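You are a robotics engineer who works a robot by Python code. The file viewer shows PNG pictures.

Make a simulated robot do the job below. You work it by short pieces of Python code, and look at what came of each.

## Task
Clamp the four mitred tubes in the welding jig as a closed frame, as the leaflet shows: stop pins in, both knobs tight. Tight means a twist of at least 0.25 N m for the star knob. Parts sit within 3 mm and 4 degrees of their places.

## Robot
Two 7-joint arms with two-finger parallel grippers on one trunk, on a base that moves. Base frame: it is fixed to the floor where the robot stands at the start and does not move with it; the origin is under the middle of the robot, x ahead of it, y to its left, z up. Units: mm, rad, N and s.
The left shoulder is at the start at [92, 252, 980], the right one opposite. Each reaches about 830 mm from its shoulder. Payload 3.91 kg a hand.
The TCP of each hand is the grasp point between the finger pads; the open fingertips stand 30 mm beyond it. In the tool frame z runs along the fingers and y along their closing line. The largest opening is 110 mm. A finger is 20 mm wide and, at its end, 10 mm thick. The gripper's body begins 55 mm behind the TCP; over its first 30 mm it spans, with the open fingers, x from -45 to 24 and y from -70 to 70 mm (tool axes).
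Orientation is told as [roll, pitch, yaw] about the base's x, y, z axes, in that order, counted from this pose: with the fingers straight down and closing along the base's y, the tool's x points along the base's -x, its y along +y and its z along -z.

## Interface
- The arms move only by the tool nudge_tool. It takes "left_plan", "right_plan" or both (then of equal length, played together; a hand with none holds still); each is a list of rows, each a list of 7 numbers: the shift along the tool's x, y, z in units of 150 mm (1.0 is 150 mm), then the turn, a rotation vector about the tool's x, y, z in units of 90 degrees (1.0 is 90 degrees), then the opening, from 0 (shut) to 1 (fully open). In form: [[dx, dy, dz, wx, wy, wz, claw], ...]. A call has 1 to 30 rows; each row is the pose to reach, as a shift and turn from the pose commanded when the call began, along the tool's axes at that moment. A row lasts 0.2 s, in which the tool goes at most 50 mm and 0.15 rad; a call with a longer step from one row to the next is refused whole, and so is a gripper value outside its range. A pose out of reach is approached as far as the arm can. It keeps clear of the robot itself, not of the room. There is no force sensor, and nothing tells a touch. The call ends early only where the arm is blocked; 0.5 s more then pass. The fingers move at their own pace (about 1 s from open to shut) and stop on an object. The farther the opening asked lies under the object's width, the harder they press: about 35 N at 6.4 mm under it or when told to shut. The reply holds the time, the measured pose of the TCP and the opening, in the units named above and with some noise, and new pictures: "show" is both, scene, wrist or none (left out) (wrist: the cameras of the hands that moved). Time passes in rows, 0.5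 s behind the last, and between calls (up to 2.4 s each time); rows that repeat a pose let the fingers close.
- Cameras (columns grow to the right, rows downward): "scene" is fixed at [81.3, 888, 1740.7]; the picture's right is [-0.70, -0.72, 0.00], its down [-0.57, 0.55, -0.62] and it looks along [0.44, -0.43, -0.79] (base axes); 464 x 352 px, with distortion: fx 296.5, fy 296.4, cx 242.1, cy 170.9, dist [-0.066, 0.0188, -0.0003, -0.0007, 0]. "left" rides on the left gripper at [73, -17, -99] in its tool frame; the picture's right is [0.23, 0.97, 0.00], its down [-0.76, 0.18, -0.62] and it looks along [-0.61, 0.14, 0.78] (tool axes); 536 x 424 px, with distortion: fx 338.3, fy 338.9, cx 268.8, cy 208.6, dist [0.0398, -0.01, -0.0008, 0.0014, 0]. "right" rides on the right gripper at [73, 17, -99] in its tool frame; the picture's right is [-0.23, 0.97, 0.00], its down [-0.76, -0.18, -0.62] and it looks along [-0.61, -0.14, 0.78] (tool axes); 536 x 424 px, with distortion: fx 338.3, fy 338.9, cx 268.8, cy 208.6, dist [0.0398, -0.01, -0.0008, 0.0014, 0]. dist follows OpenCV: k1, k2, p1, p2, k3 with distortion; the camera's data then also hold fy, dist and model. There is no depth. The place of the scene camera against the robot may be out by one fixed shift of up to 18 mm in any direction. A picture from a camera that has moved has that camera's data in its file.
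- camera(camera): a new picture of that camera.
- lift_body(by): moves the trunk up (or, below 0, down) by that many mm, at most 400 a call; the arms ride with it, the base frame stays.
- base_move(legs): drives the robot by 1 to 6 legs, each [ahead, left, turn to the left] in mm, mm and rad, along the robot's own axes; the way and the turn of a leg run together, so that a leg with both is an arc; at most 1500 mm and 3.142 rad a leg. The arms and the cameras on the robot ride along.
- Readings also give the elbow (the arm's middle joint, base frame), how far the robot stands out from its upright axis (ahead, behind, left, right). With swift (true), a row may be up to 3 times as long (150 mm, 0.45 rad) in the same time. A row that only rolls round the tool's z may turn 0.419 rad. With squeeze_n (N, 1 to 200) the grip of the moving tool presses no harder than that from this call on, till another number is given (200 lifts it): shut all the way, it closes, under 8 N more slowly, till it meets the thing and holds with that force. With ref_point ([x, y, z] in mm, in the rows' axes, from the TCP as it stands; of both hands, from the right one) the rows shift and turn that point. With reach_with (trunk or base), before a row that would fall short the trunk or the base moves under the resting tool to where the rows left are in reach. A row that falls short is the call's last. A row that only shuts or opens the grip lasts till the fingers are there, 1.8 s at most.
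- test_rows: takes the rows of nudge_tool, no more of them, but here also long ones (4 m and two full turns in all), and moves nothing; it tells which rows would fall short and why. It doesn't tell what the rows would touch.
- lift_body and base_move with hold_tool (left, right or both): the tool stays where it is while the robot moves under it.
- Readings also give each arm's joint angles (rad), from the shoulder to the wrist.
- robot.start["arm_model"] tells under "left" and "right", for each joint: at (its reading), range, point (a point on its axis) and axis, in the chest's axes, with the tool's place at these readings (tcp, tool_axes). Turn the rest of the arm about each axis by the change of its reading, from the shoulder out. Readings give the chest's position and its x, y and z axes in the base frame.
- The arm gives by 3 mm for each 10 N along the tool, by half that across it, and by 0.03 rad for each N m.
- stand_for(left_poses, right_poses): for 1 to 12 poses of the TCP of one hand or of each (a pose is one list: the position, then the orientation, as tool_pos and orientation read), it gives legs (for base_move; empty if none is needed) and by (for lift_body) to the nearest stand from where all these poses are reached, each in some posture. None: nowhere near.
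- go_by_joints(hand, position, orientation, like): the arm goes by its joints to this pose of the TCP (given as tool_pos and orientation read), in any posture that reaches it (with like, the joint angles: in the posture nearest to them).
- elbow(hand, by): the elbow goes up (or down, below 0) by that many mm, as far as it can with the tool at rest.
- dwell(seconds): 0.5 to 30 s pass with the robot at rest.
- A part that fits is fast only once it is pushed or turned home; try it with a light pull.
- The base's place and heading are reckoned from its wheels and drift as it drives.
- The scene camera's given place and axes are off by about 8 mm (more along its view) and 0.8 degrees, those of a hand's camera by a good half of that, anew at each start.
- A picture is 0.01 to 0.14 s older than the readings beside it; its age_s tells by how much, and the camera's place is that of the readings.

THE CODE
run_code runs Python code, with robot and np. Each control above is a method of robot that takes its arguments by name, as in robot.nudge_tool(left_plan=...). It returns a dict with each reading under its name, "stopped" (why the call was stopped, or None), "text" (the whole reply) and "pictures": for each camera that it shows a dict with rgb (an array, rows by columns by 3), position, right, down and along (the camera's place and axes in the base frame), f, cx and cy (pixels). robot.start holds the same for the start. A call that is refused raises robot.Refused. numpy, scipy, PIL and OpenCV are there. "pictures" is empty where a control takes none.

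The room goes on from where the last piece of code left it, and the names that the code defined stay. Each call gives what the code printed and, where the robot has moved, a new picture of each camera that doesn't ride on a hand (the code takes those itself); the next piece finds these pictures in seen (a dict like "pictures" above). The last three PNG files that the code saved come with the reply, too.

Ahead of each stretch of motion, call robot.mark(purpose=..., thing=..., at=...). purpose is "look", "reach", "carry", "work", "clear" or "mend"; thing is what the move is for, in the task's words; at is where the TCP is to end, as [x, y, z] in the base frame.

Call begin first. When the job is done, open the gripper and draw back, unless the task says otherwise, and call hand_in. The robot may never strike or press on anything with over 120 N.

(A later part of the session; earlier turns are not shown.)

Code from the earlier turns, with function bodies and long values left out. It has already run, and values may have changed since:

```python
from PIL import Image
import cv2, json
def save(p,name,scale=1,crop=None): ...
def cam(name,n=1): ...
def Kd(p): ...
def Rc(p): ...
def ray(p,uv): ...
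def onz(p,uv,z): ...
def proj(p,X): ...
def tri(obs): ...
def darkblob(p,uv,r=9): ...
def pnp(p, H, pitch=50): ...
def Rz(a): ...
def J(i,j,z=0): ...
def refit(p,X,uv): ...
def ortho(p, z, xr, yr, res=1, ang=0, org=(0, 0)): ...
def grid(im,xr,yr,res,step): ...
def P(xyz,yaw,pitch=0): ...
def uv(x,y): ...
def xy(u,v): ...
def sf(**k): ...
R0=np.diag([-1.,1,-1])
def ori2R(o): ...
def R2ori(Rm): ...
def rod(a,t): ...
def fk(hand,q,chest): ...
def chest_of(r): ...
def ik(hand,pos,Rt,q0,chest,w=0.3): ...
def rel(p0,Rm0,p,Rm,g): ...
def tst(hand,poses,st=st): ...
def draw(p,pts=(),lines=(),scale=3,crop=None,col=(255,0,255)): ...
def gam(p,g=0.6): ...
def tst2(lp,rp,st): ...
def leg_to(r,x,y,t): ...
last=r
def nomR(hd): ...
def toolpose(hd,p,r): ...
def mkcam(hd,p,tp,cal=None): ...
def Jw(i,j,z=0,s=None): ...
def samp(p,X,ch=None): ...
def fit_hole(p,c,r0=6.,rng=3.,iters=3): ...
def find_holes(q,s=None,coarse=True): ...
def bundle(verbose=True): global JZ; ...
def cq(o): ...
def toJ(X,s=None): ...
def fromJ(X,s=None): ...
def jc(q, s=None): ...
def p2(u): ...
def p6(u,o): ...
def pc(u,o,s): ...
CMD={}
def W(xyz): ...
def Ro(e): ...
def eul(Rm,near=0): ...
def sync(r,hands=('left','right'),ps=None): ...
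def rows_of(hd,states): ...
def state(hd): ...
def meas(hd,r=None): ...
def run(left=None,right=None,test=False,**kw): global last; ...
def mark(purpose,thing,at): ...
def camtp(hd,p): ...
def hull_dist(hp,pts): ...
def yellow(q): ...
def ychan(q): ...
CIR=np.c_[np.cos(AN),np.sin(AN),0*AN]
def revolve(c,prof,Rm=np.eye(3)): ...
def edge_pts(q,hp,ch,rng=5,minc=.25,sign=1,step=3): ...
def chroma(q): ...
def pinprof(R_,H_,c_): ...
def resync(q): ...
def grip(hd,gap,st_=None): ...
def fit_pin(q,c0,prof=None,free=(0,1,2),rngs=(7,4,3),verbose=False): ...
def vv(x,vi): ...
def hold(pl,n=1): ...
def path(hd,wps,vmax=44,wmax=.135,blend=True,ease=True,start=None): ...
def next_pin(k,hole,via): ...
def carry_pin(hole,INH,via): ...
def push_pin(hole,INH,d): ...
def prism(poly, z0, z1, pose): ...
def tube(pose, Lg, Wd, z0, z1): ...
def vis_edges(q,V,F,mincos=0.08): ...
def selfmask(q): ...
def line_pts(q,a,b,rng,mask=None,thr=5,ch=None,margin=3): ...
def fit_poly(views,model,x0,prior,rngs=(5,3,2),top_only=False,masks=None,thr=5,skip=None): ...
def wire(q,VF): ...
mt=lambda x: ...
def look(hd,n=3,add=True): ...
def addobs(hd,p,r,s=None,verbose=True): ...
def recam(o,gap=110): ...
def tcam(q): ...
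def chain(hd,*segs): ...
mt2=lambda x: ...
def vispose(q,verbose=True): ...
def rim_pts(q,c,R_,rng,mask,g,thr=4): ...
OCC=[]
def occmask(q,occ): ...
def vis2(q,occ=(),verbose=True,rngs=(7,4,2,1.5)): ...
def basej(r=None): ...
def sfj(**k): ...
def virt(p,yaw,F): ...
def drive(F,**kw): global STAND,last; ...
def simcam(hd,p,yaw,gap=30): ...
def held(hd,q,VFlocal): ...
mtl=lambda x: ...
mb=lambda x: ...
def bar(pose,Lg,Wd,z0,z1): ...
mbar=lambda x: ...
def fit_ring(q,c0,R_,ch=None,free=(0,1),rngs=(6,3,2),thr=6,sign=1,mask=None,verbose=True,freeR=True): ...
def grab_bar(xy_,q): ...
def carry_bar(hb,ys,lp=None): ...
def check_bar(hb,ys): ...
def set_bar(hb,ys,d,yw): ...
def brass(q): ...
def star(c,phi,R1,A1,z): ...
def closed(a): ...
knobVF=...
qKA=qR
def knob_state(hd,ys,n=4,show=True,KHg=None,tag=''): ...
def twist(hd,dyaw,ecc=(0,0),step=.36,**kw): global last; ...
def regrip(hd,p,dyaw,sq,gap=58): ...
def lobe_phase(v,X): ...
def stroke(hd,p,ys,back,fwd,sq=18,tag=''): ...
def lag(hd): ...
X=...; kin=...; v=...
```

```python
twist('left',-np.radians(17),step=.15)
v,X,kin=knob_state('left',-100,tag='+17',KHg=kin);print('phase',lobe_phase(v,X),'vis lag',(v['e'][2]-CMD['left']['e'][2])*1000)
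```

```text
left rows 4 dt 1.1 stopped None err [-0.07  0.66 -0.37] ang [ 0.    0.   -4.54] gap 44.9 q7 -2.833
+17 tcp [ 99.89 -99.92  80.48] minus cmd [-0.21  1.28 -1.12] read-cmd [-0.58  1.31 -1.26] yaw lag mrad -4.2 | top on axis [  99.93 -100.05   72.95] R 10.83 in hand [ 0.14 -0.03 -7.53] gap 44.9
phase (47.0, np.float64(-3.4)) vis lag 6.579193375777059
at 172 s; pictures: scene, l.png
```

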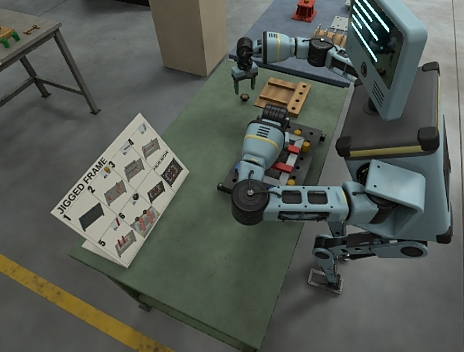

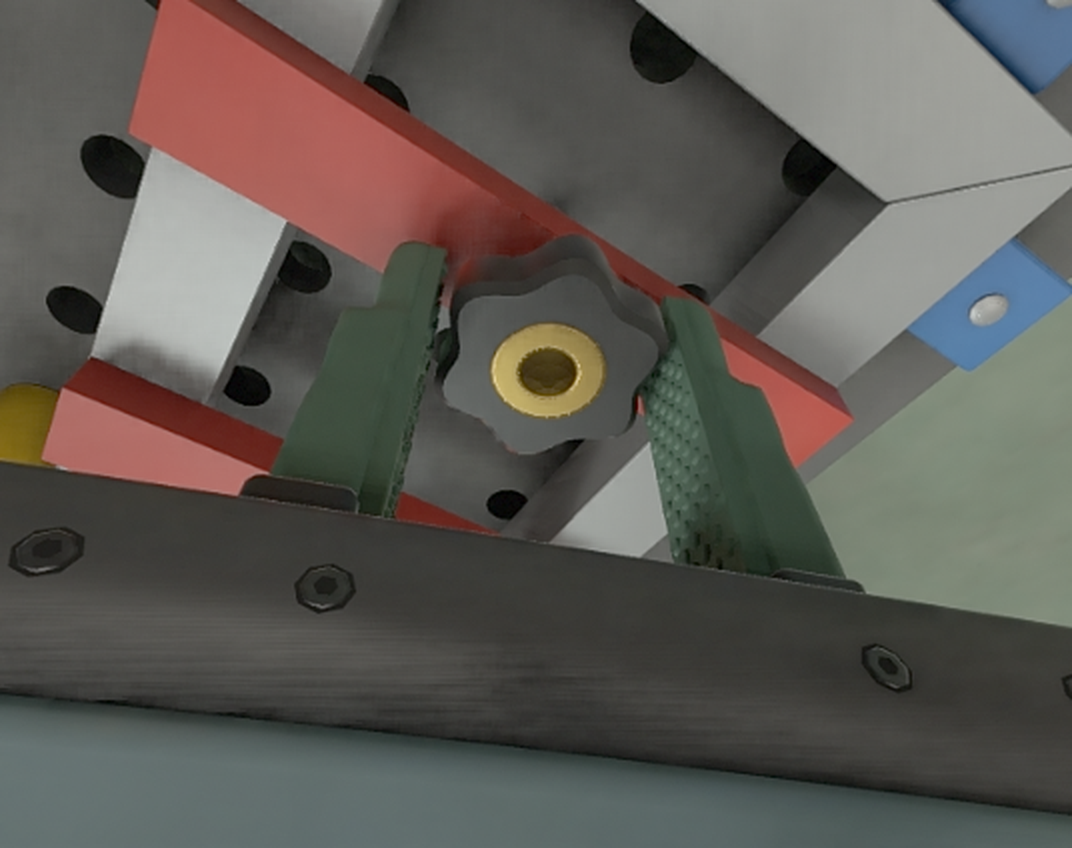

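```python
regrip('left',[100.1,-101.2,80.6],np.radians(300),18)
v,X,kin=knob_state('left',-100,tag='regrip',KHg=np.array([0,0,-8.]));ph0=lobe_phase(v,X);print('phase',ph0)
for k in range(3):
    twist('left',-np.radians(100))
    v,X,kin=knob_state('left',-100,tag='stroke5',KHg=kin);ph=lobe_phase(v,X);print('phase',ph,'vis lag',(v['e'][2]-CMD['left']['e'][2])*1000)
    if lag('left')>11 or abs(ph[1]-ph0[1])>3: break
```

```text
left t 176.6 at [  98.82 -102.85   82.03] err [-1.28 -1.65  1.43] ang mrad [-3.   -2.    1.65] gap 44.9 q [2.283, 0.515, -1.655, 2.049, -1.44, 1.504, 2.395]
regrip tcp [  99.97 -100.39   80.53] minus cmd [-0.13  0.81 -0.07] read-cmd [-0.89 -0.62 -0.31] yaw lag mrad 1.3 | top on axis [ 100.13 -100.06   72.99] R 10.68 in hand [-0.37 -0.04 -7.54] gap 44.9
phase (48.5, np.float64(-1.5))
left rows 7 dt 1.8 stopped None err [-0.91  2.76  0.63] ang [-3.  -5.   6.8] gap 44.9 q7 0.665
stroke5 tcp [ 99.83 -99.79  80.11] minus cmd [-0.27  1.41 -0.49] read-cmd [-1.15  2.27 -0.46] yaw lag mrad 7.2 | top on axis [100.02 -99.97  72.5 ] R 11.01 in hand [-0.29  0.01 -7.61] gap 44.9
phase (9.5, np.float64(-1.3)) vis lag 13.347593851007034
left rows 7 dt 1.7 stopped None err [-0.61  1.44 -0.07] ang [-2.   -3.   -0.87] gap 44.9 q7 -1.086
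stroke5 tcp [100.22 -99.78  79.63] minus cmd [ 0.12  1.42 -0.97] read-cmd [-0.49  0.37 -1.15] yaw lag mrad -0.7 | top on axis [ 99.95 -99.95  72.07] R 10.78 in hand [-0.34  0.01 -7.56] gap 44.9
phase (29.5, np.float64(-1.3)) vis lag 13.551941767825593
left rows 7 dt 1.9 stopped None err [ 0.39 -0.3   1.53] ang [-3.   -1.   14.46] gap 44.2 q7 -2.817
stroke5 tcp [ 100.64 -101.57   81.31] minus cmd [ 0.54 -0.37  0.71] read-cmd [ 0.21 -0.21  0.84] yaw lag mrad 13.7 | top on axis [  99.99 -100.     72.01] R 10.83 in hand [-1.71 -0.05 -9.29] gap 44.2
phase (41.0, np.float64(-9.8)) vis lag 14.476462688551628
at 182 s; pictures: scene, l.png
```

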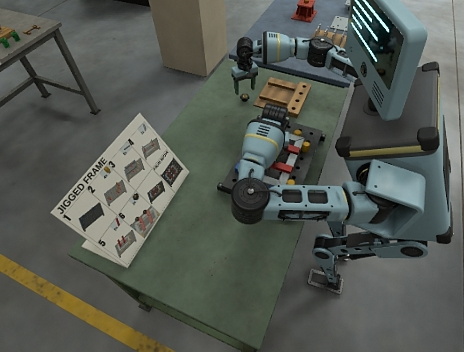

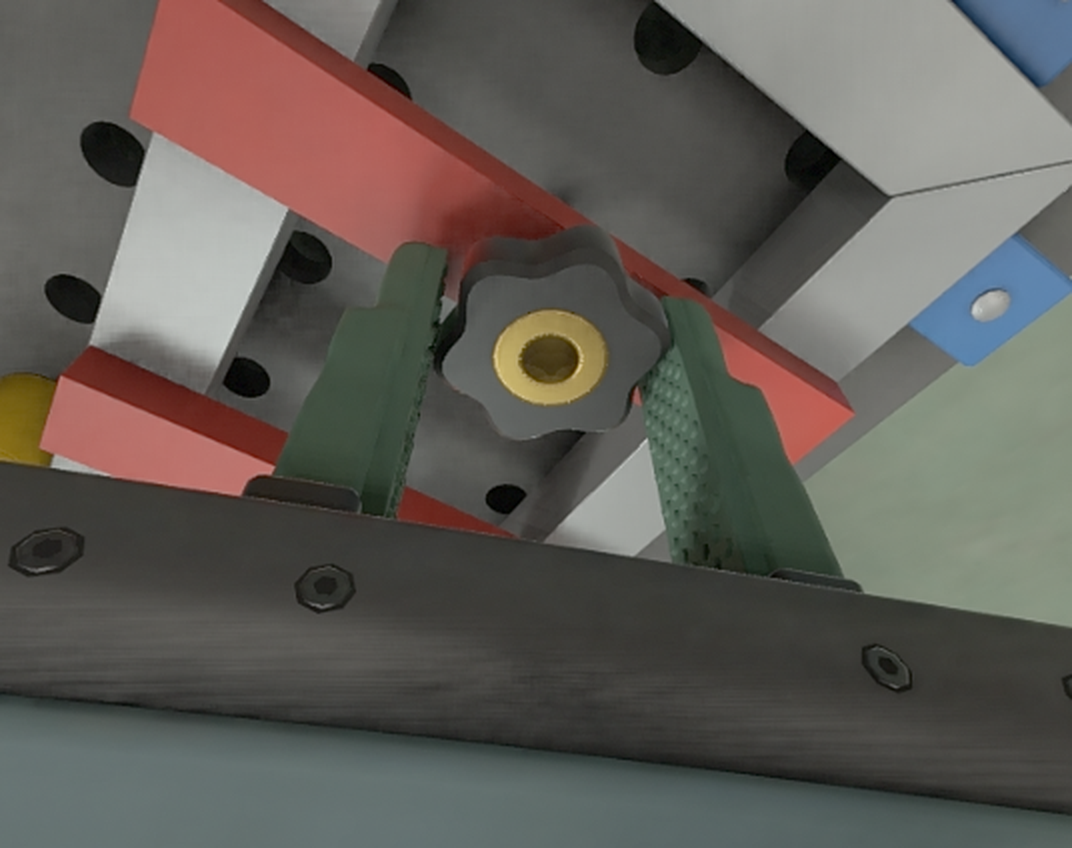

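```python
yb=(meas('left')[1][2],v['e'][2],last['left_joint angles'])
mark('clear','star knob',[100,-101,82])
run(grip('left',62),squeeze_n=200)
v,X,kin=knob_state('left',-100,tag='open',KHg=kin);print('phase',lobe_phase(v,X))
print('spring-back mrad: read',(yb[0]-meas('left')[1][2])*1000,'vis',(yb[1]-v['e'][2])*1000,yb[2],last['left_joint angles'])
fb=fit_poly([v],mbar,[100,-100,0,170,28.1,13.8,43.9],[2,2,.05,.01,.01,.01,.01],rngs=(5,3,2),thr=6,top_only=True,masks=[occmask(v,[knobVF(X)])])
```

```text
left t 182.6 at [ 100.49 -101.5    82.13] err [ 0.39 -0.3   1.53] ang mrad [-1.   -2.    4.46] gap 62.2 q [2.145, 0.515, -1.504, 2.049, -1.51, 1.628, -2.826]
open tcp [ 100.68 -101.64   81.33] minus cmd [ 0.58 -0.44  0.73] read-cmd [ 0.03 -0.57  0.98] yaw lag mrad 4.2 | top on axis [ 100.   -100.     72.03] R 10.83 in hand [-1.78 -0.06 -9.29] gap 62.2
phase (40.5, np.float64(-9.8))
spring-back mrad: read 9.999999999999787 vis 8.565747454067907 [2.145, 0.515, -1.504, 2.047, -1.51, 1.628, -2.817] [2.145, 0.515, -1.504, 2.049, -1.51, 1.628, -2.826]
fit [99.677, -100.385, 0.006, 170.0, 27.846, 13.8, 43.9] med|r| 0.06 n 63 edges [((0, 3), 18), ((1, 2), 21), ((2, 3), 24)]
at 183 s; pictures: scene, l.png
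```

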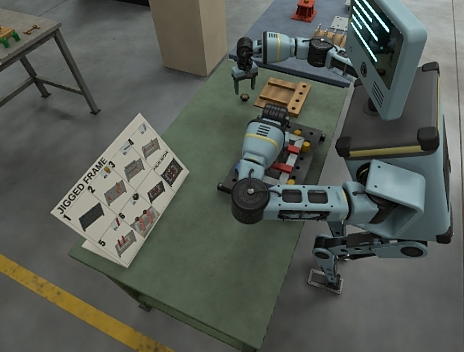

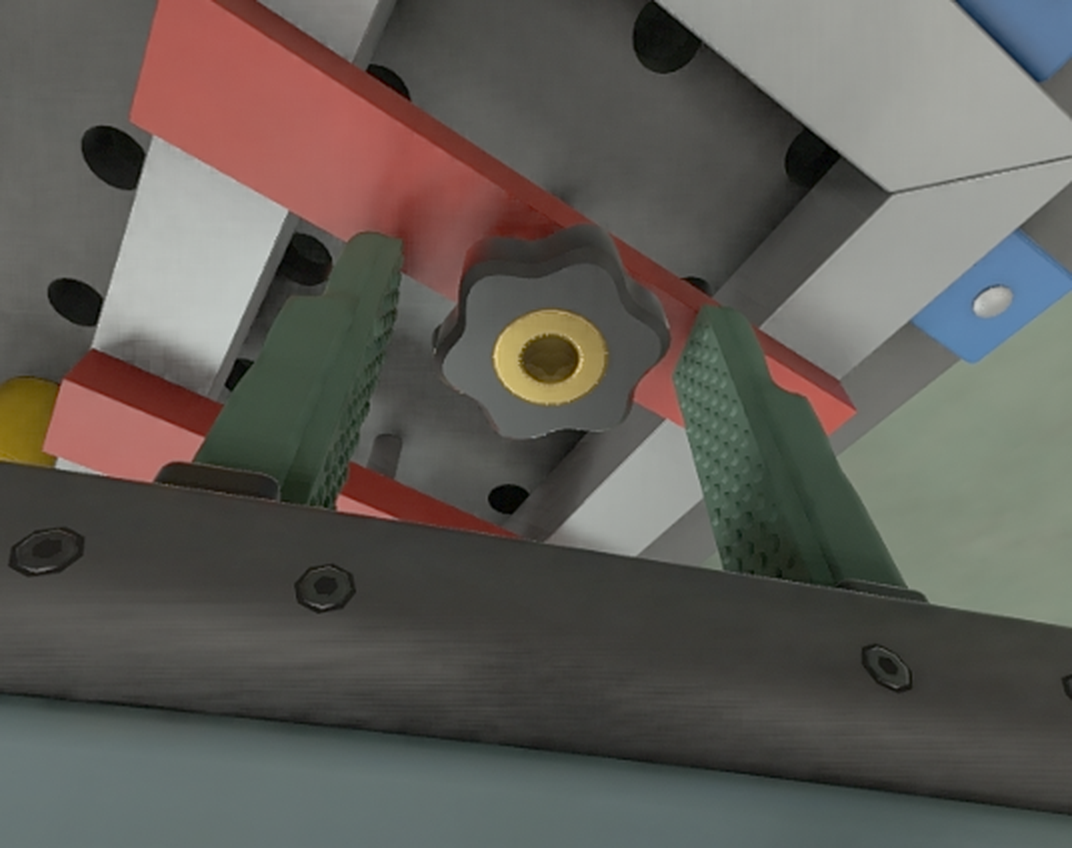

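```python
mark('work','star knob',[100,-100,80])
s=state('left');s[2]=80;pl=[]
for a in (.4,.87):
    t=state('left');t[5]+=a;pl.append(t)
t=pl[-1].copy();t[6]=30/110;pl.append(t)
run(pl)
v,X,kin=knob_state('left',-100,tag='regrip',KHg=np.array([0,0,-8.5]));ph0=lobe_phase(v,X);print('phase',ph0,'vis lag',(v['e'][2]-CMD['left']['e'][2])*1000)
twist('left',-np.radians(30),step=.13)
v,X,kin=knob_state('left',-100,tag='snug',KHg=kin);ph=lobe_phase(v,X);print('phase',ph,'vis lag',(v['e'][2]-CMD['left']['e'][2])*1000)
```

```text
Traceback (most recent call last):
  File "code79", line 7, in <module>
    run(pl)
    ~~~^^^^
  File "code17", line 57, in run
    r=robot.nudge_tool(**{k+'_plan':rows_of(k,v[a:a+30]) for k,v in pl.items()},**kw);last=r
Refused: row 2 steps farther than a row can; nothing moved
at 183 s; pictures: scene
```

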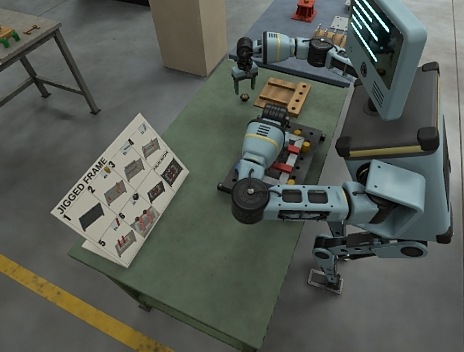

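```python
pl=[]
for a in (.28,.65,.87):
    t=state('left');t[5]+=a;pl.append(t)
t=pl[-1].copy();t[6]=30/110;pl.append(t)
run(pl)
v,X,kin=knob_state('left',-100,tag='regrip',KHg=np.array([0,0,-8.5]));ph0=lobe_phase(v,X);print('phase',ph0,'vis lag',(v['e'][2]-CMD['left']['e'][2])*1000)
twist('left',-np.radians(30),step=.13)
v,X,kin=knob_state('left',-100,tag='snug',KHg=kin);ph=lobe_phase(v,X);print('phase',ph,'vis lag',(v['e'][2]-CMD['left']['e'][2])*1000)
```

```text
left t 184.1 at [ 101.3  -100.11   80.23] err [ 1.2   1.09 -0.37] ang mrad [4.   3.   2.46] gap 44.8 q [2.135, 0.517, -1.517, 2.051, -1.522, 1.623, -1.958]
regrip tcp [ 99.9  -99.58  80.37] minus cmd [-0.2   1.62 -0.23] read-cmd [-0.24  0.74 -0.9 ] yaw lag mrad 2.6 | top on axis [100.03 -99.72  71.68] R 10.87 in hand [ 0.15 -0.07 -8.69] gap 44.8
phase (40.0, np.float64(0.1)) vis lag 1.2548589521337306
left rows 6 dt 1.5 stopped None err [ 1.32  0.6  -0.27] ang [ 4.    4.   21.06] gap 38.4 q7 -2.463
snug tcp [ 100.57 -100.19   80.5 ] minus cmd [ 0.47  1.01 -0.1 ] read-cmd [ 0.51  0.57 -0.29] yaw lag mrad 21.1 | top on axis [100.1  -99.84  72.27] R 10.89 in hand [-0.51 -0.14 -8.23] gap 38.4
phase (40.5, np.float64(29.2)) vis lag 25.56441412872834
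at 186 s; pictures: scene, l.png
```

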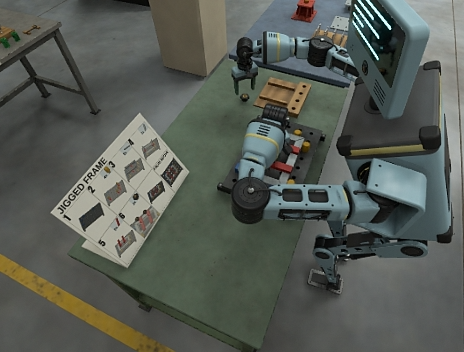

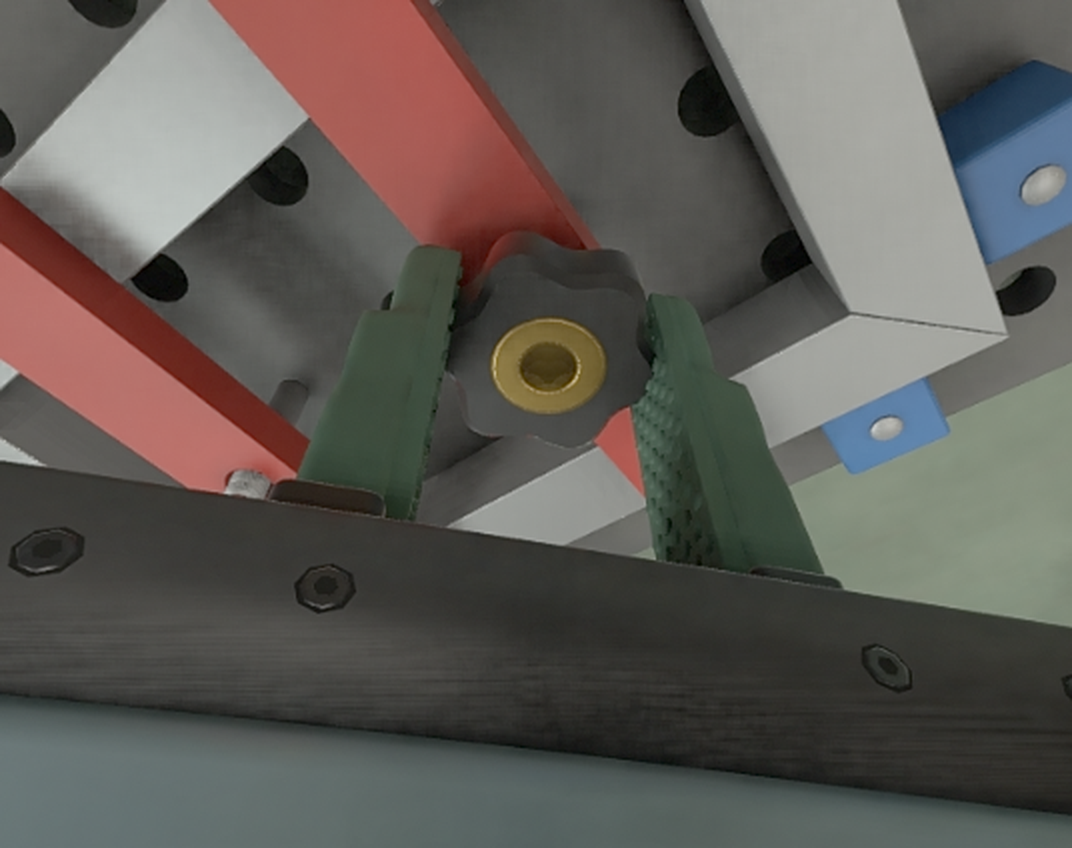

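```python
yb=(meas('left')[1][2],v['e'][2])
r1=fit_ring(qKA,[361,-481,-12],10.8,ch=brass(qKA),sign=-1,rngs=(8,4,2))
qKA['e']=eul(qKA['tp'][1]);print(lobe_phase(qKA,r1[:3]))
off=qKA['tj'][0]-CMD['right']['p'];print(off,meas('right')[0]-CMD['right']['p'])
mark('clear','star knob',[100,-101,120])
run(grip('left',62));print('spring-back',(yb[0]-meas('left')[1][2])*1000)
c0=CMD['left']['p'].copy()
lp=path('left',[([c0[0],c0[1],118],None),([100,-40,155],-.6),([100,190,165],0.1)],vmax=36)
off=(off+meas('right')[0]-CMD['right']['p'])/2
rp=path('right',[([r1[0]-off[0],r1[1]-off[1],-4],-.7)],vmax=12)
if run(lp,rp,test=True):
    mark('reach','star knob',[r1[0],r1[1],-4]);run(lp,rp)
    if abs(meas('right')[0][2]+4)<3:
        run(right=grip('right',28))
        qR=look('right',4,False);tR=tcam(qR);print(qR['tj'][0])
        kh=fit_ring(tR,[0,0,-12-qR['tj'][0][2]],10.8,ch=brass(tR),sign=-1,rngs=(8,4,2))
        Image.fromarray(draw(gam(tR,.6),lines=[CIR*kh[3]+kh[:3],closed(star(kh,0,20.2,2.2,kh[2]-1.5))],scale=5,crop=(170,90,400,280))).save('r.png')
```

```text
ring [ 361.7  -482.35  -12.     10.87] med 0.1 60
(19.0, np.float64(-0.7))
[ 1.23 -1.61 -0.71] [ 1.36 -0.14 -1.67]
left t 186.1 at [ 100.22 -101.6    83.13] err [ 0.12 -0.4   2.53] ang mrad [6.   3.   6.06] gap 61.6 q [2.135, 0.511, -1.515, 2.046, -1.524, 1.627, -2.478]
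spring-back 15.000000000000124
13 rows: every row is in reach
left t 189.1 at [ 98.42 189.09 164.83] err [-1.58 -0.91 -0.17] ang mrad [ 4.    4.   -2.27] gap 61.6 q [2.274, 1.293, -1.403, 2.054, -1.375, 1.84, -2.257]
right t 189.1 at [ 360.05 -483.13   -2.37] err [-0.35 -1.76  1.63] ang mrad [ 1.    4.   -2.27] gap 72.6 q [2.053, 0.48, -1.67, 0.845, -1.52, 1.445, -2.07]
right t 189.8 at [ 360.09 -483.04   -2.17] err [-0.31 -1.67  1.83] ang mrad [-1.    2.   -3.27] gap 44.8 q [2.054, 0.48, -1.67, 0.848, -1.524, 1.445, -2.066]
[ 359.43 -482.82   -2.41]
ring [ 1.95 -0.31 -9.59 10.95] med 0.1 60
at 190 s; pictures: scene, r.png
```

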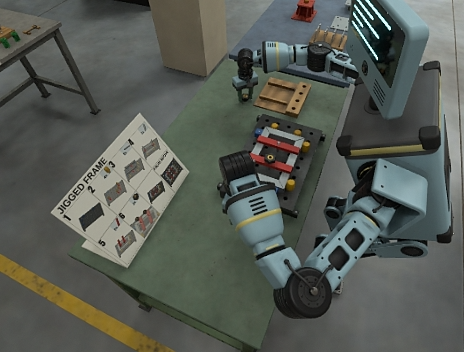

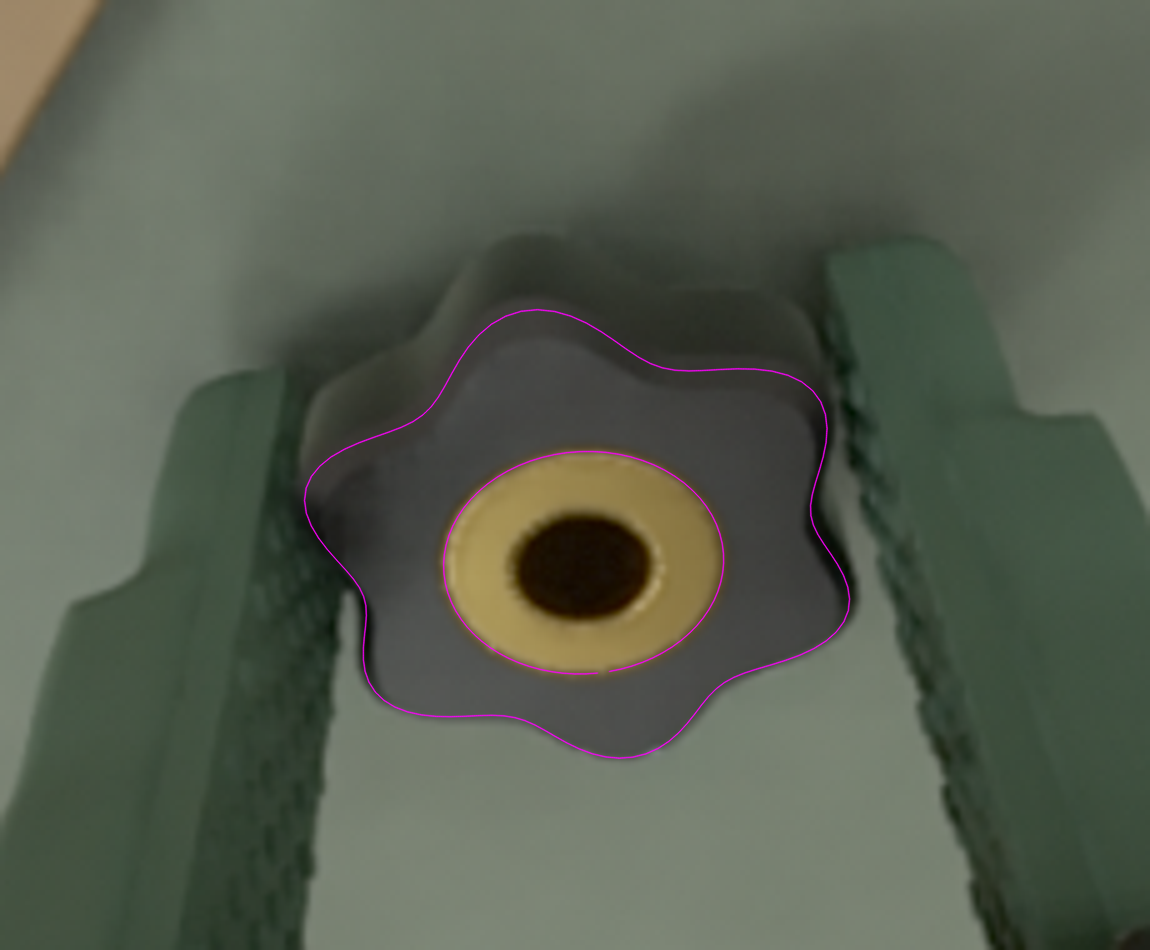

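```python
KH=np.array([1.9,-.25,-9.5]);KB=-37.6
Y0=np.radians(72)
cr=CMD['right']['p'];tg=np.array([100,-200,0])-Rz(Y0)@(KH*[1,1,0])
rp=chain('right',([(cr+[0,0,25],None),([290,-420,85],-.35),([130,-245,120],1.0),(tg+[0,0,108],Y0)],{}),([(tg+[0,0,55-KB],Y0)],dict(vmax=12)))
rp2=rp+path('right',[(None,Y0-2.8),(None,Y0-5.5)],start=rp[-1],wmax=.4)
if run(right=rp2,test=True):
    mark('carry','star knob',tg+[0,0,50-KB]);run(right=rp)
    OCC.append(knobVF([100,-100,72]))
    qR=look('right',4)
    vR=vis2(qR,[held('right',qR,knobVF(KH))]);tR=tcam(qR)
    kh=fit_ring(tR,KH,10.8,ch=brass(tR),sign=-1,rngs=(5,3,2))
    d=vR['tj'][0]+vR['tj'][1]@R0@[kh[0],kh[1],KB]-[100,-200,0];print('knob-stud',d)
    save(gam(vR,.6),'r.png',2)
```

```text
40 rows: every row is in reach
right t 194.7 at [  99.97 -202.67   92.43] err [ 0.79 -0.94 -0.17] ang mrad [-0.    2.   -2.91] gap 44.5 q [2.204, 0.307, -1.55, 1.909, -1.47, 1.588, -2.791]
right holes []
right vis [ 100.42 -203.06   92.14] minus cmd [ 1.24 -1.33 -0.46] [ 1.85  0.31 -0.8 ] minus read [ 0.16 -0.23  0.69  2.57  0.51  1.38] [((2, 0), 26), ((2, 3), 14), ((3, 0), 24), ((3, 1), 10), ((4, 0), 10), ((5, 2), 21), ((5, 3), 10), ((6, 4), 33)] med px 0.11
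ring [ 1.89 -0.3  -9.5  10.81] med 0.15 60
knob-stud [ 1.22 -1.35 54.54]
at 195 s; pictures: scene, r.png
```

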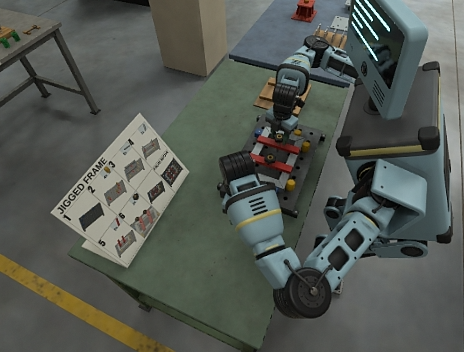

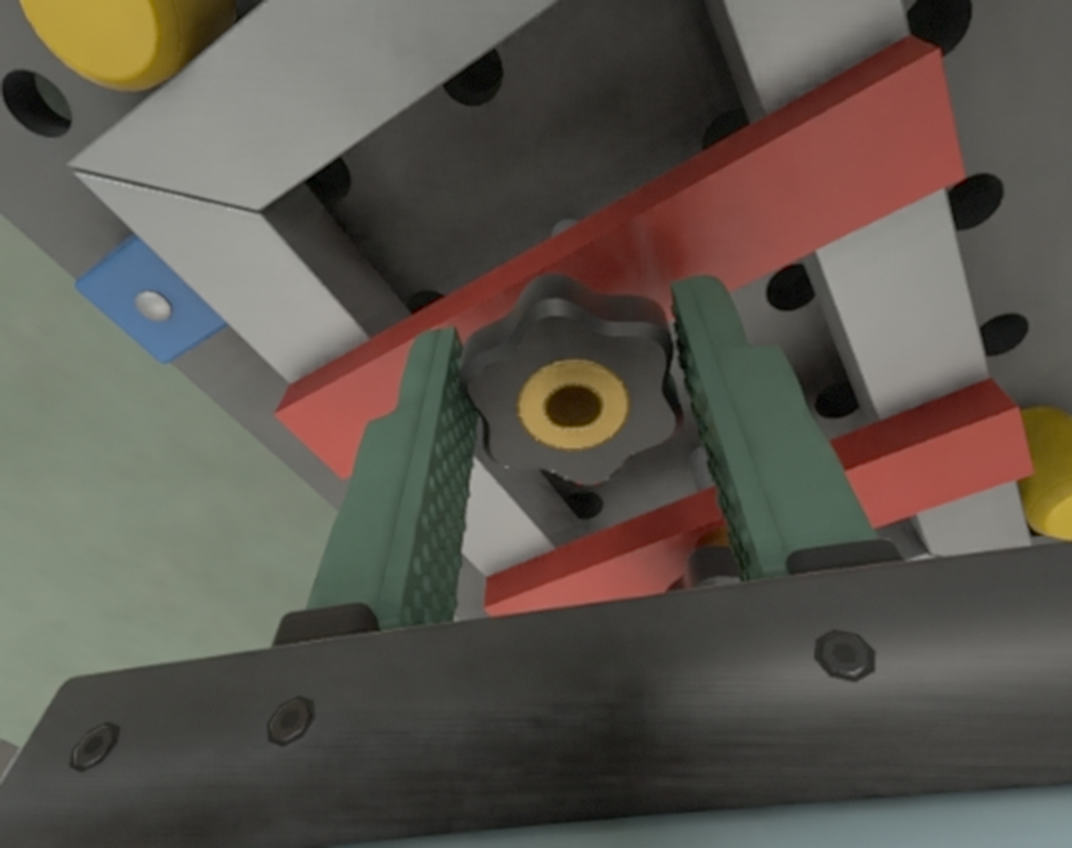

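```python
c0=CMD['right']['p']-[d[0]*.9,d[1]*.9,0]
mark('work','star knob',[100,-200,87])
run(right=path('right',[(c0+[0,0,-1.5],Y0),(c0+[0,0,-8.6],Y0)],vmax=4))
v,X,kin=knob_state('right',-200)
print('bottom-stud',v['tj'][0]+v['tj'][1]@R0@[KH[0],KH[1],KB]-[100,-200,0])
```

```text
right t 195.9 at [  99.2  -200.92   86.63] err [ 1.12 -0.41  2.63] ang mrad [-1.    2.   -0.91] gap 44.5 q [2.203, 0.3, -1.571, 1.908, -1.478, 1.571, -2.787]
 tcp [  99.47 -201.38   87.03] minus cmd [ 1.4  -0.87  3.03] read-cmd [ 1.01 -0.96  2.48] yaw lag mrad -1.8 | top on axis [ 100.15 -200.07   77.92] R 10.74 in hand [ 1.47 -0.23 -9.1 ] gap 44.5
bottom-stud [ 0.28  0.24 49.42]
at 196 s; pictures: scene, r.png
```

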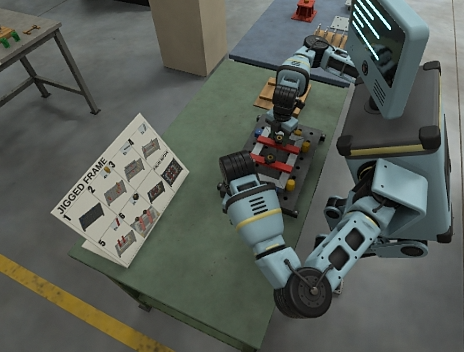

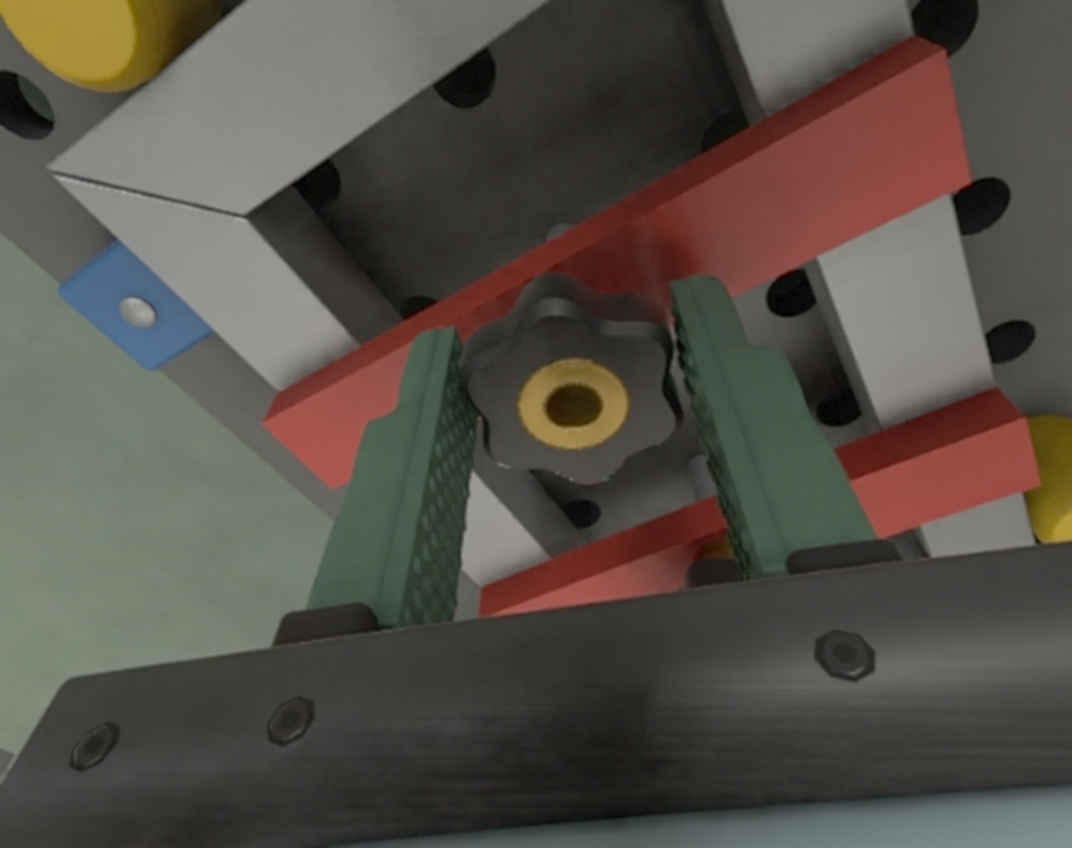

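```python
twist('right',-np.radians(318),(1.6,-.15),step=.33)
v,X,kin=knob_state('right',-200,tag='stroke1');print(lobe_phase(v,X))
if X[2]<77.3:
    z0=meas('right')[0][2];s=state('right');s[2]+=2;s2=s.copy();s2[2]+=2.7
    run(right=[s,s2]);print('rise under pull',meas('right')[0][2]-z0)
    v,X,kin=knob_state('right',-200,tag='pull')
```

```text
right rows 19 dt 4.2 stopped None err [-0.07  0.31  1.93] ang [-2.    3.    5.05] gap 44.5 q7 2.716
stroke1 tcp [ 100.47 -201.49   85.92] minus cmd [ 1.24 -0.93  1.92] read-cmd [ 0.02 -0.31  1.99] yaw lag mrad 3.9 | top on axis [  99.94 -200.02   76.69] R 10.95 in hand [ 1.57 -0.14 -9.23] gap 44.5
(56.5, np.float64(1.9))
right t 200.7 at [  99.25 -200.29   86.03] err [ 0.03  0.27 -2.67] ang mrad [-2.    3.    5.05] gap 44.5 q [2.447, 0.274, -1.831, 1.911, -1.314, 1.316, 2.714]
rise under pull 0.10000000000002274
pull tcp [ 100.44 -201.46   85.81] minus cmd [ 1.21 -0.9  -2.89] read-cmd [ 0.07 -0.32 -2.64] yaw lag mrad 3.9 | top on axis [  99.91 -200.03   76.59] R 10.88 in hand [ 1.54 -0.12 -9.23] gap 44.5
at 201 s; pictures: scene, r.png
```

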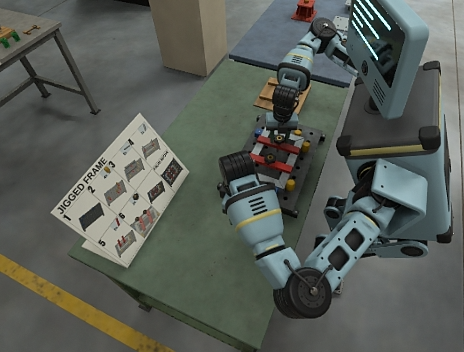

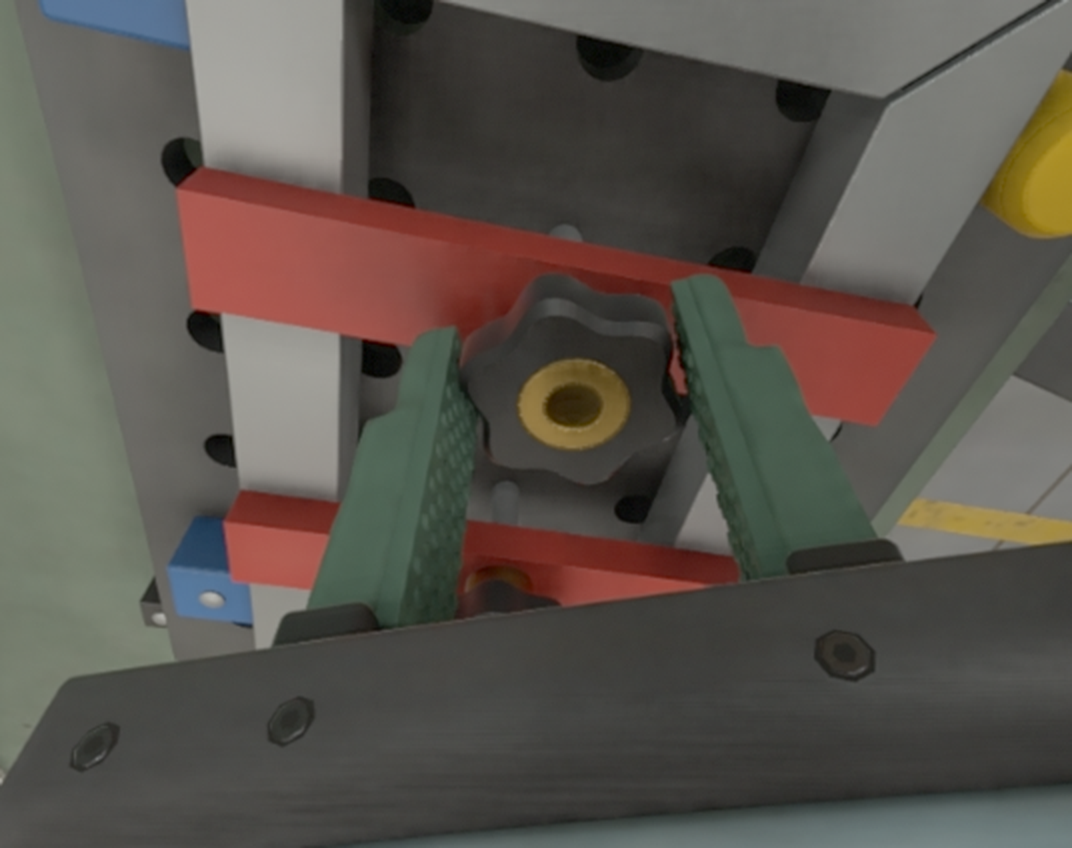

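```python
mark('work','star knob',[100,-200,82])
for k,z in enumerate((84.2,83.0,81.8)):
    v,X,kin=stroke('right',[98.9,-199.2,z],-200,300,300,tag='stroke%d'%(k+2))
    if last['stopped'] or abs(X[2]-(76.65-1.25*(k+1)))>.6 or last['right_finger_gap']<43: print('break');break
```

```text
right t 205.6 at [  99.41 -201.45   84.33] err [ 0.51 -2.25  0.13] ang mrad [ 1.   -1.    3.25] gap 45.0 q [2.21, 0.304, -1.571, 1.909, -1.475, 1.566, -2.478]
regrip tcp [  99.39 -200.58   83.97] minus cmd [ 0.49 -1.38 -0.23] read-cmd [ 0.79 -2.21  0.24] yaw lag mrad 3.3 | top on axis [  99.99 -199.99   76.63] R 10.76 in hand [ 0.82 -0.15 -7.33] gap 45.0
phase (56.0, np.float64(1.8))
right rows 17 dt 3.7 stopped None err [ 0.72 -1.25 -1.17] ang [ 1.   -1.    1.05] gap 45.0 q7 2.714
stroke2 tcp [ 100.27 -200.85   82.86] minus cmd [ 1.37 -1.65 -1.34] read-cmd [ 0.93 -1.54 -1.46] yaw lag mrad 0.8 | top on axis [  99.94 -200.02   75.43] R 10.94 in hand [ 0.89 -0.07 -7.43] gap 45.0
phase (56.0, np.float64(1.1))
right t 214.2 at [  99.82 -199.99   82.53] err [ 0.92 -0.79 -0.47] ang mrad [ 2.    2.   -0.75] gap 45.0 q [2.194, 0.3, -1.58, 1.906, -1.487, 1.559, -2.477]
regrip tcp [  99.82 -200.12   82.27] minus cmd [ 0.92 -0.92 -0.73] read-cmd [ 1.   -0.85 -0.75] yaw lag mrad -0.6 | top on axis [ 100.07 -200.07   75.36] R 10.77 in hand [ 0.19 -0.19 -6.91] gap 45.0
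phase (54.5, np.float64(0.4))
right rows 17 dt 4.3 stopped None err [-0.26 -1.26 -1.77] ang [0.   0.   2.05] gap 45.0 q7 2.721
stroke3 tcp [  99.93 -200.4    81.14] minus cmd [ 1.03 -1.2  -1.86] read-cmd [ 0.03 -1.43 -1.72] yaw lag mrad 2.0 | top on axis [  99.88 -200.03   74.03] R 10.97 in hand [ 0.35 -0.12 -7.1 ] gap 45.0
phase (55.0, np.float64(0.9))
right t 223.7 at [ 100.37 -200.99   81.63] err [ 1.47 -1.79 -0.17] ang mrad [-2.   -2.   -0.75] gap 45.0 q [2.189, 0.3, -1.574, 1.909, -1.496, 1.564, -2.473]
regrip tcp [  99.71 -200.13   82.4 ] minus cmd [ 0.81 -0.93  0.6 ] read-cmd [ 1.02 -1.11 -0.06] yaw lag mrad 0.8 | top on axis [ 100.05 -200.05   74.1 ] R 10.76 in hand [ 0.24 -0.21 -8.3 ] gap 45.0
phase (55.0, np.float64(1.0))
right rows 17 dt 3.8 stopped None err [ 0.27 -2.04 -0.47] ang [-3.   -4.   -0.95] gap 45.0 q7 2.723
stroke4 tcp [  99.81 -200.38   81.18] minus cmd [ 0.91 -1.18 -0.62] read-cmd [-0.   -1.4  -0.77] yaw lag mrad -0.8 | top on axis [  99.82 -200.05   72.87] R 10.97 in hand [ 0.27 -0.13 -8.31] gap 45.0
phase (55.0, np.float64(0.6))
at 227 s; pictures: scene, r.png
```

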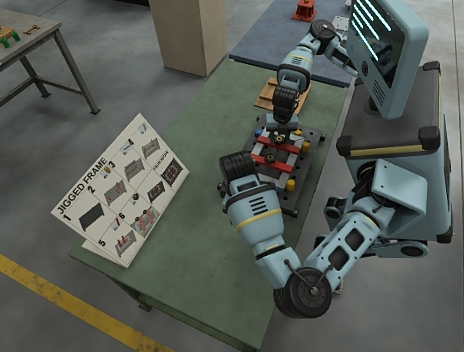

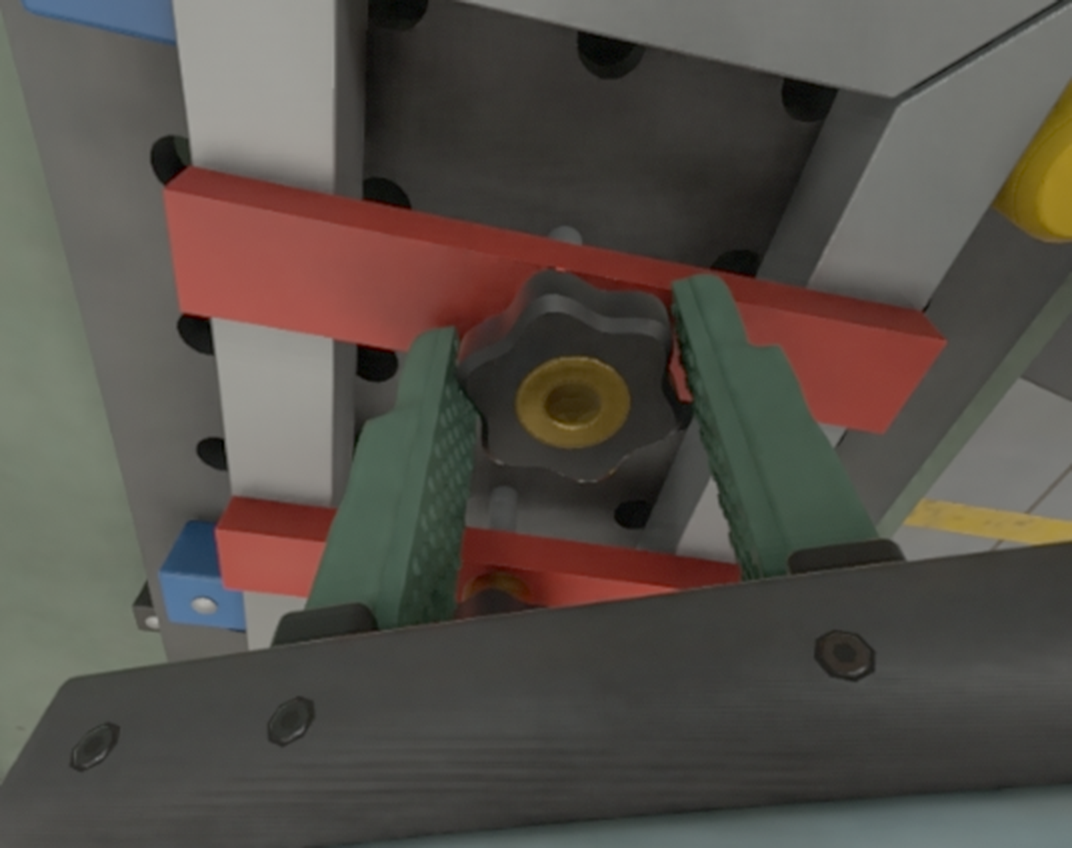

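```python
regrip('right',[98.9,-199.0,80.3],np.radians(300),35)
v,X,kin=knob_state('right',-200,tag='regrip',KHg=np.array([0,0,-8.]));ph0=lobe_phase(v,X);print('phase',ph0,'vis lag',(v['e'][2]-CMD['right']['e'][2])*1000)
tot=0
for a in (228,26,24,22):
    twist('right',-np.radians(a),step=.36 if a>100 else .15);tot+=a
    v,X,kin=knob_state('right',-200,tag='turned %d'%tot,KHg=kin);ph=lobe_phase(v,X);print('phase',ph,'vis lag',(v['e'][2]-CMD['right']['e'][2])*1000)
    if lag('right')>12 or abs(ph[1]-ph0[1])>4 or last['right_finger_gap']<43: break
```

```text
right t 232.1 at [  99.46 -200.82   81.23] err [ 0.56 -1.82  0.93] ang mrad [-1.    0.   -0.75] gap 44.4 q [2.196, 0.3, -1.581, 1.909, -1.492, 1.559, -2.471]
regrip tcp [  99.63 -200.28   80.15] minus cmd [ 0.73 -1.28 -0.15] read-cmd [ 0.56 -1.47  0.13] yaw lag mrad -1.5 | top on axis [ 100.06 -200.06   72.92] R 10.77 in hand [ 0.42 -0.21 -7.23] gap 44.4
phase (54.5, np.float64(0.5)) vis lag -0.30952946420859107
right rows 13 dt 3.0 stopped None err [ 0.56 -1.82 -0.97] ang [-2.   0.  -1.4] gap 44.4 q7 1.491
turned 228 tcp [ 100.65 -200.45   79.36] minus cmd [ 1.75 -1.45 -0.94] read-cmd [ 0.53 -2.33 -1.1 ] yaw lag mrad -1.8 | top on axis [  99.98 -200.33   71.86] R 11.05 in hand [ 0.64 -0.16 -7.5 ] gap 44.4
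phase (6.0, np.float64(-0.3)) vis lag 4.703746146999421
right rows 5 dt 1.2 stopped None err [ 1.49 -1.68 -1.77] ang [-3.   -2.   15.38] gap 44.5 q7 1.916
turned 254 tcp [ 101.11 -200.74   79.22] minus cmd [ 2.21 -1.74 -1.08] read-cmd [ 1.67 -1.73 -1.24] yaw lag mrad 15.6 | top on axis [  99.88 -200.23   71.73] R 11.05 in hand [ 1.3  -0.07 -7.5 ] gap 44.5
phase (44.0, np.float64(2.4)) vis lag 27.80428126207113
at 236 s; pictures: scene, r.png
```

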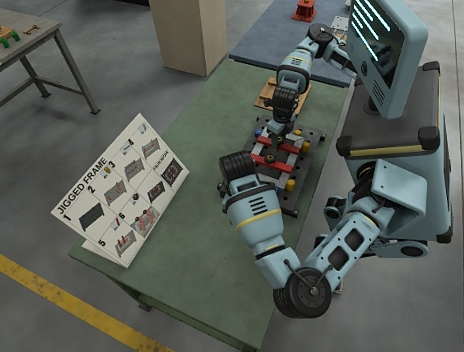

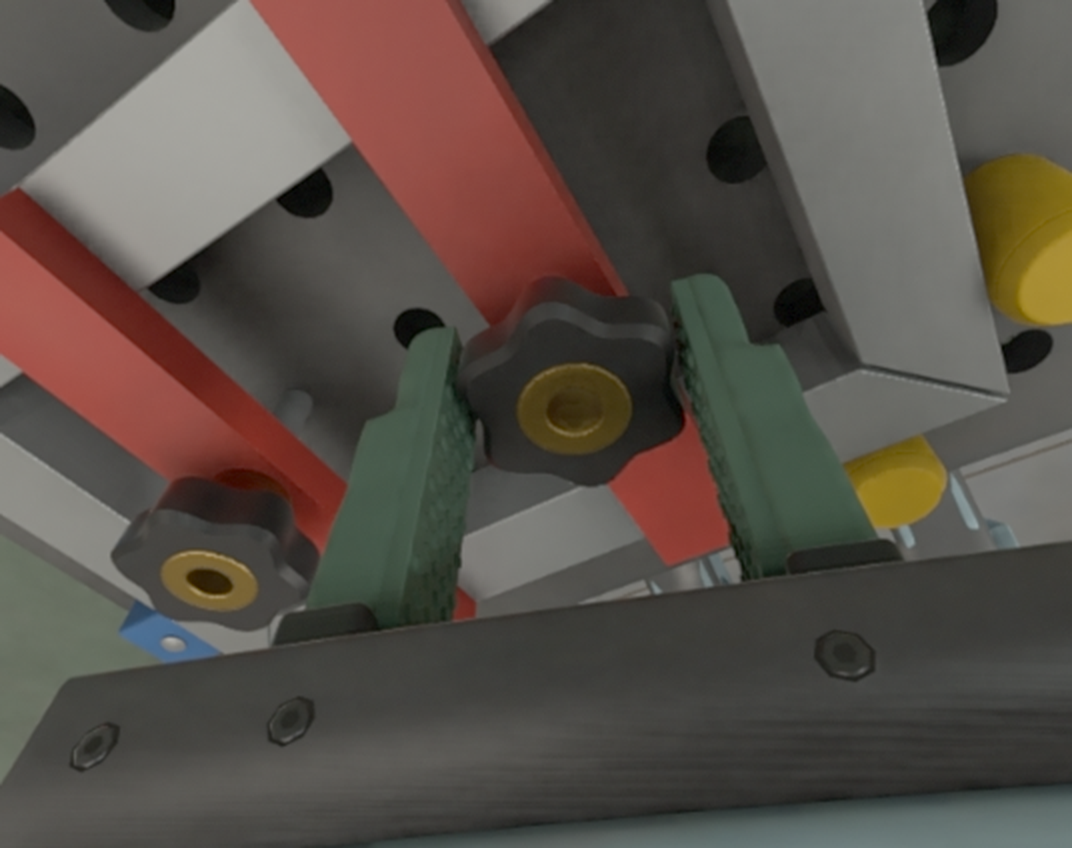

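```python
twist('right',-np.radians(12),step=.1)
v,X,kin=knob_state('right',-200,tag='snug',KHg=kin);ph=lobe_phase(v,X);print('phase',ph,'vis lag',(v['e'][2]-CMD['right']['e'][2])*1000)
```

```text
right rows 4 dt 1.0 stopped None err [ 1.23 -1.78 -1.47] ang [ 2.   -1.    4.64] gap 43.3 q7 2.136
snug tcp [ 101.16 -200.82   79.58] minus cmd [ 2.26 -1.82 -0.72] read-cmd [ 0.84 -2.14 -1.15] yaw lag mrad 5.2 | top on axis [  99.95 -200.06   71.92] R 11.01 in hand [ 1.43 -0.05 -7.66] gap 43.3
phase (44.0, np.float64(15.2)) vis lag 14.160157448500854
at 237 s; pictures: scene, r.png
```

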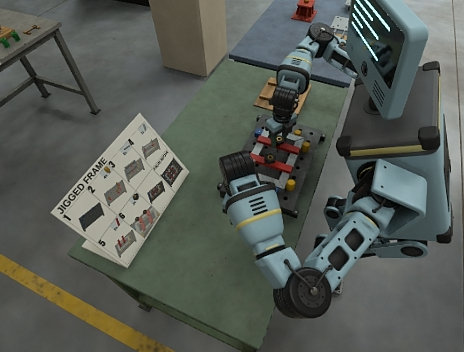

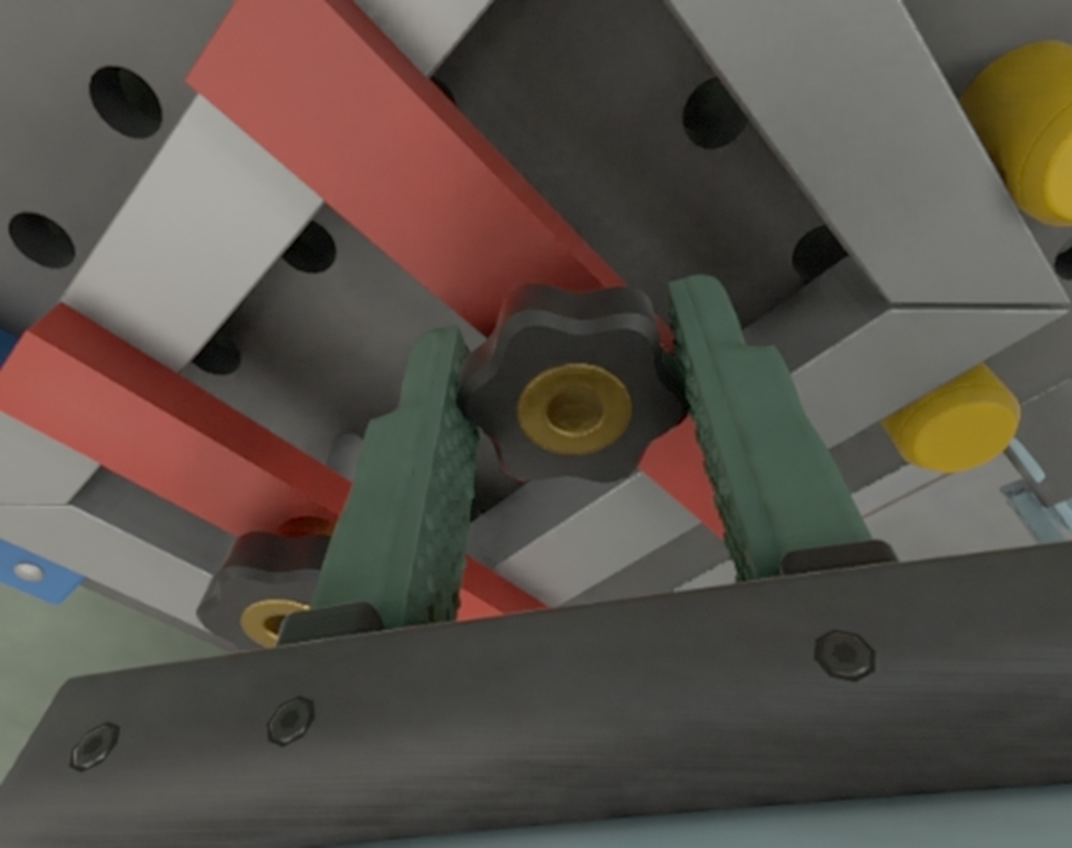

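```python
twist('right',-np.radians(17),step=.12)
v,X,kin=knob_state('right',-200,tag='firm',KHg=kin);ph=lobe_phase(v,X);print('phase',ph,'vis lag',(v['e'][2]-CMD['right']['e'][2])*1000)
```

```text
right rows 4 dt 1.1 stopped None err [ 1.3  -0.61 -0.67] ang [ 0.    3.   16.34] gap 38.7 q7 2.419
firm tcp [ 100.3  -200.68   79.75] minus cmd [ 1.4  -1.68 -0.55] read-cmd [ 1.4  -1.06 -0.66] yaw lag mrad 17.2 | top on axis [  99.88 -200.08   71.92] R 10.93 in hand [ 0.75 -0.1  -7.82] gap 38.7
phase (42.0, np.float64(29.8)) vis lag 21.239387409956123
at 238 s; pictures: scene, r.png
```

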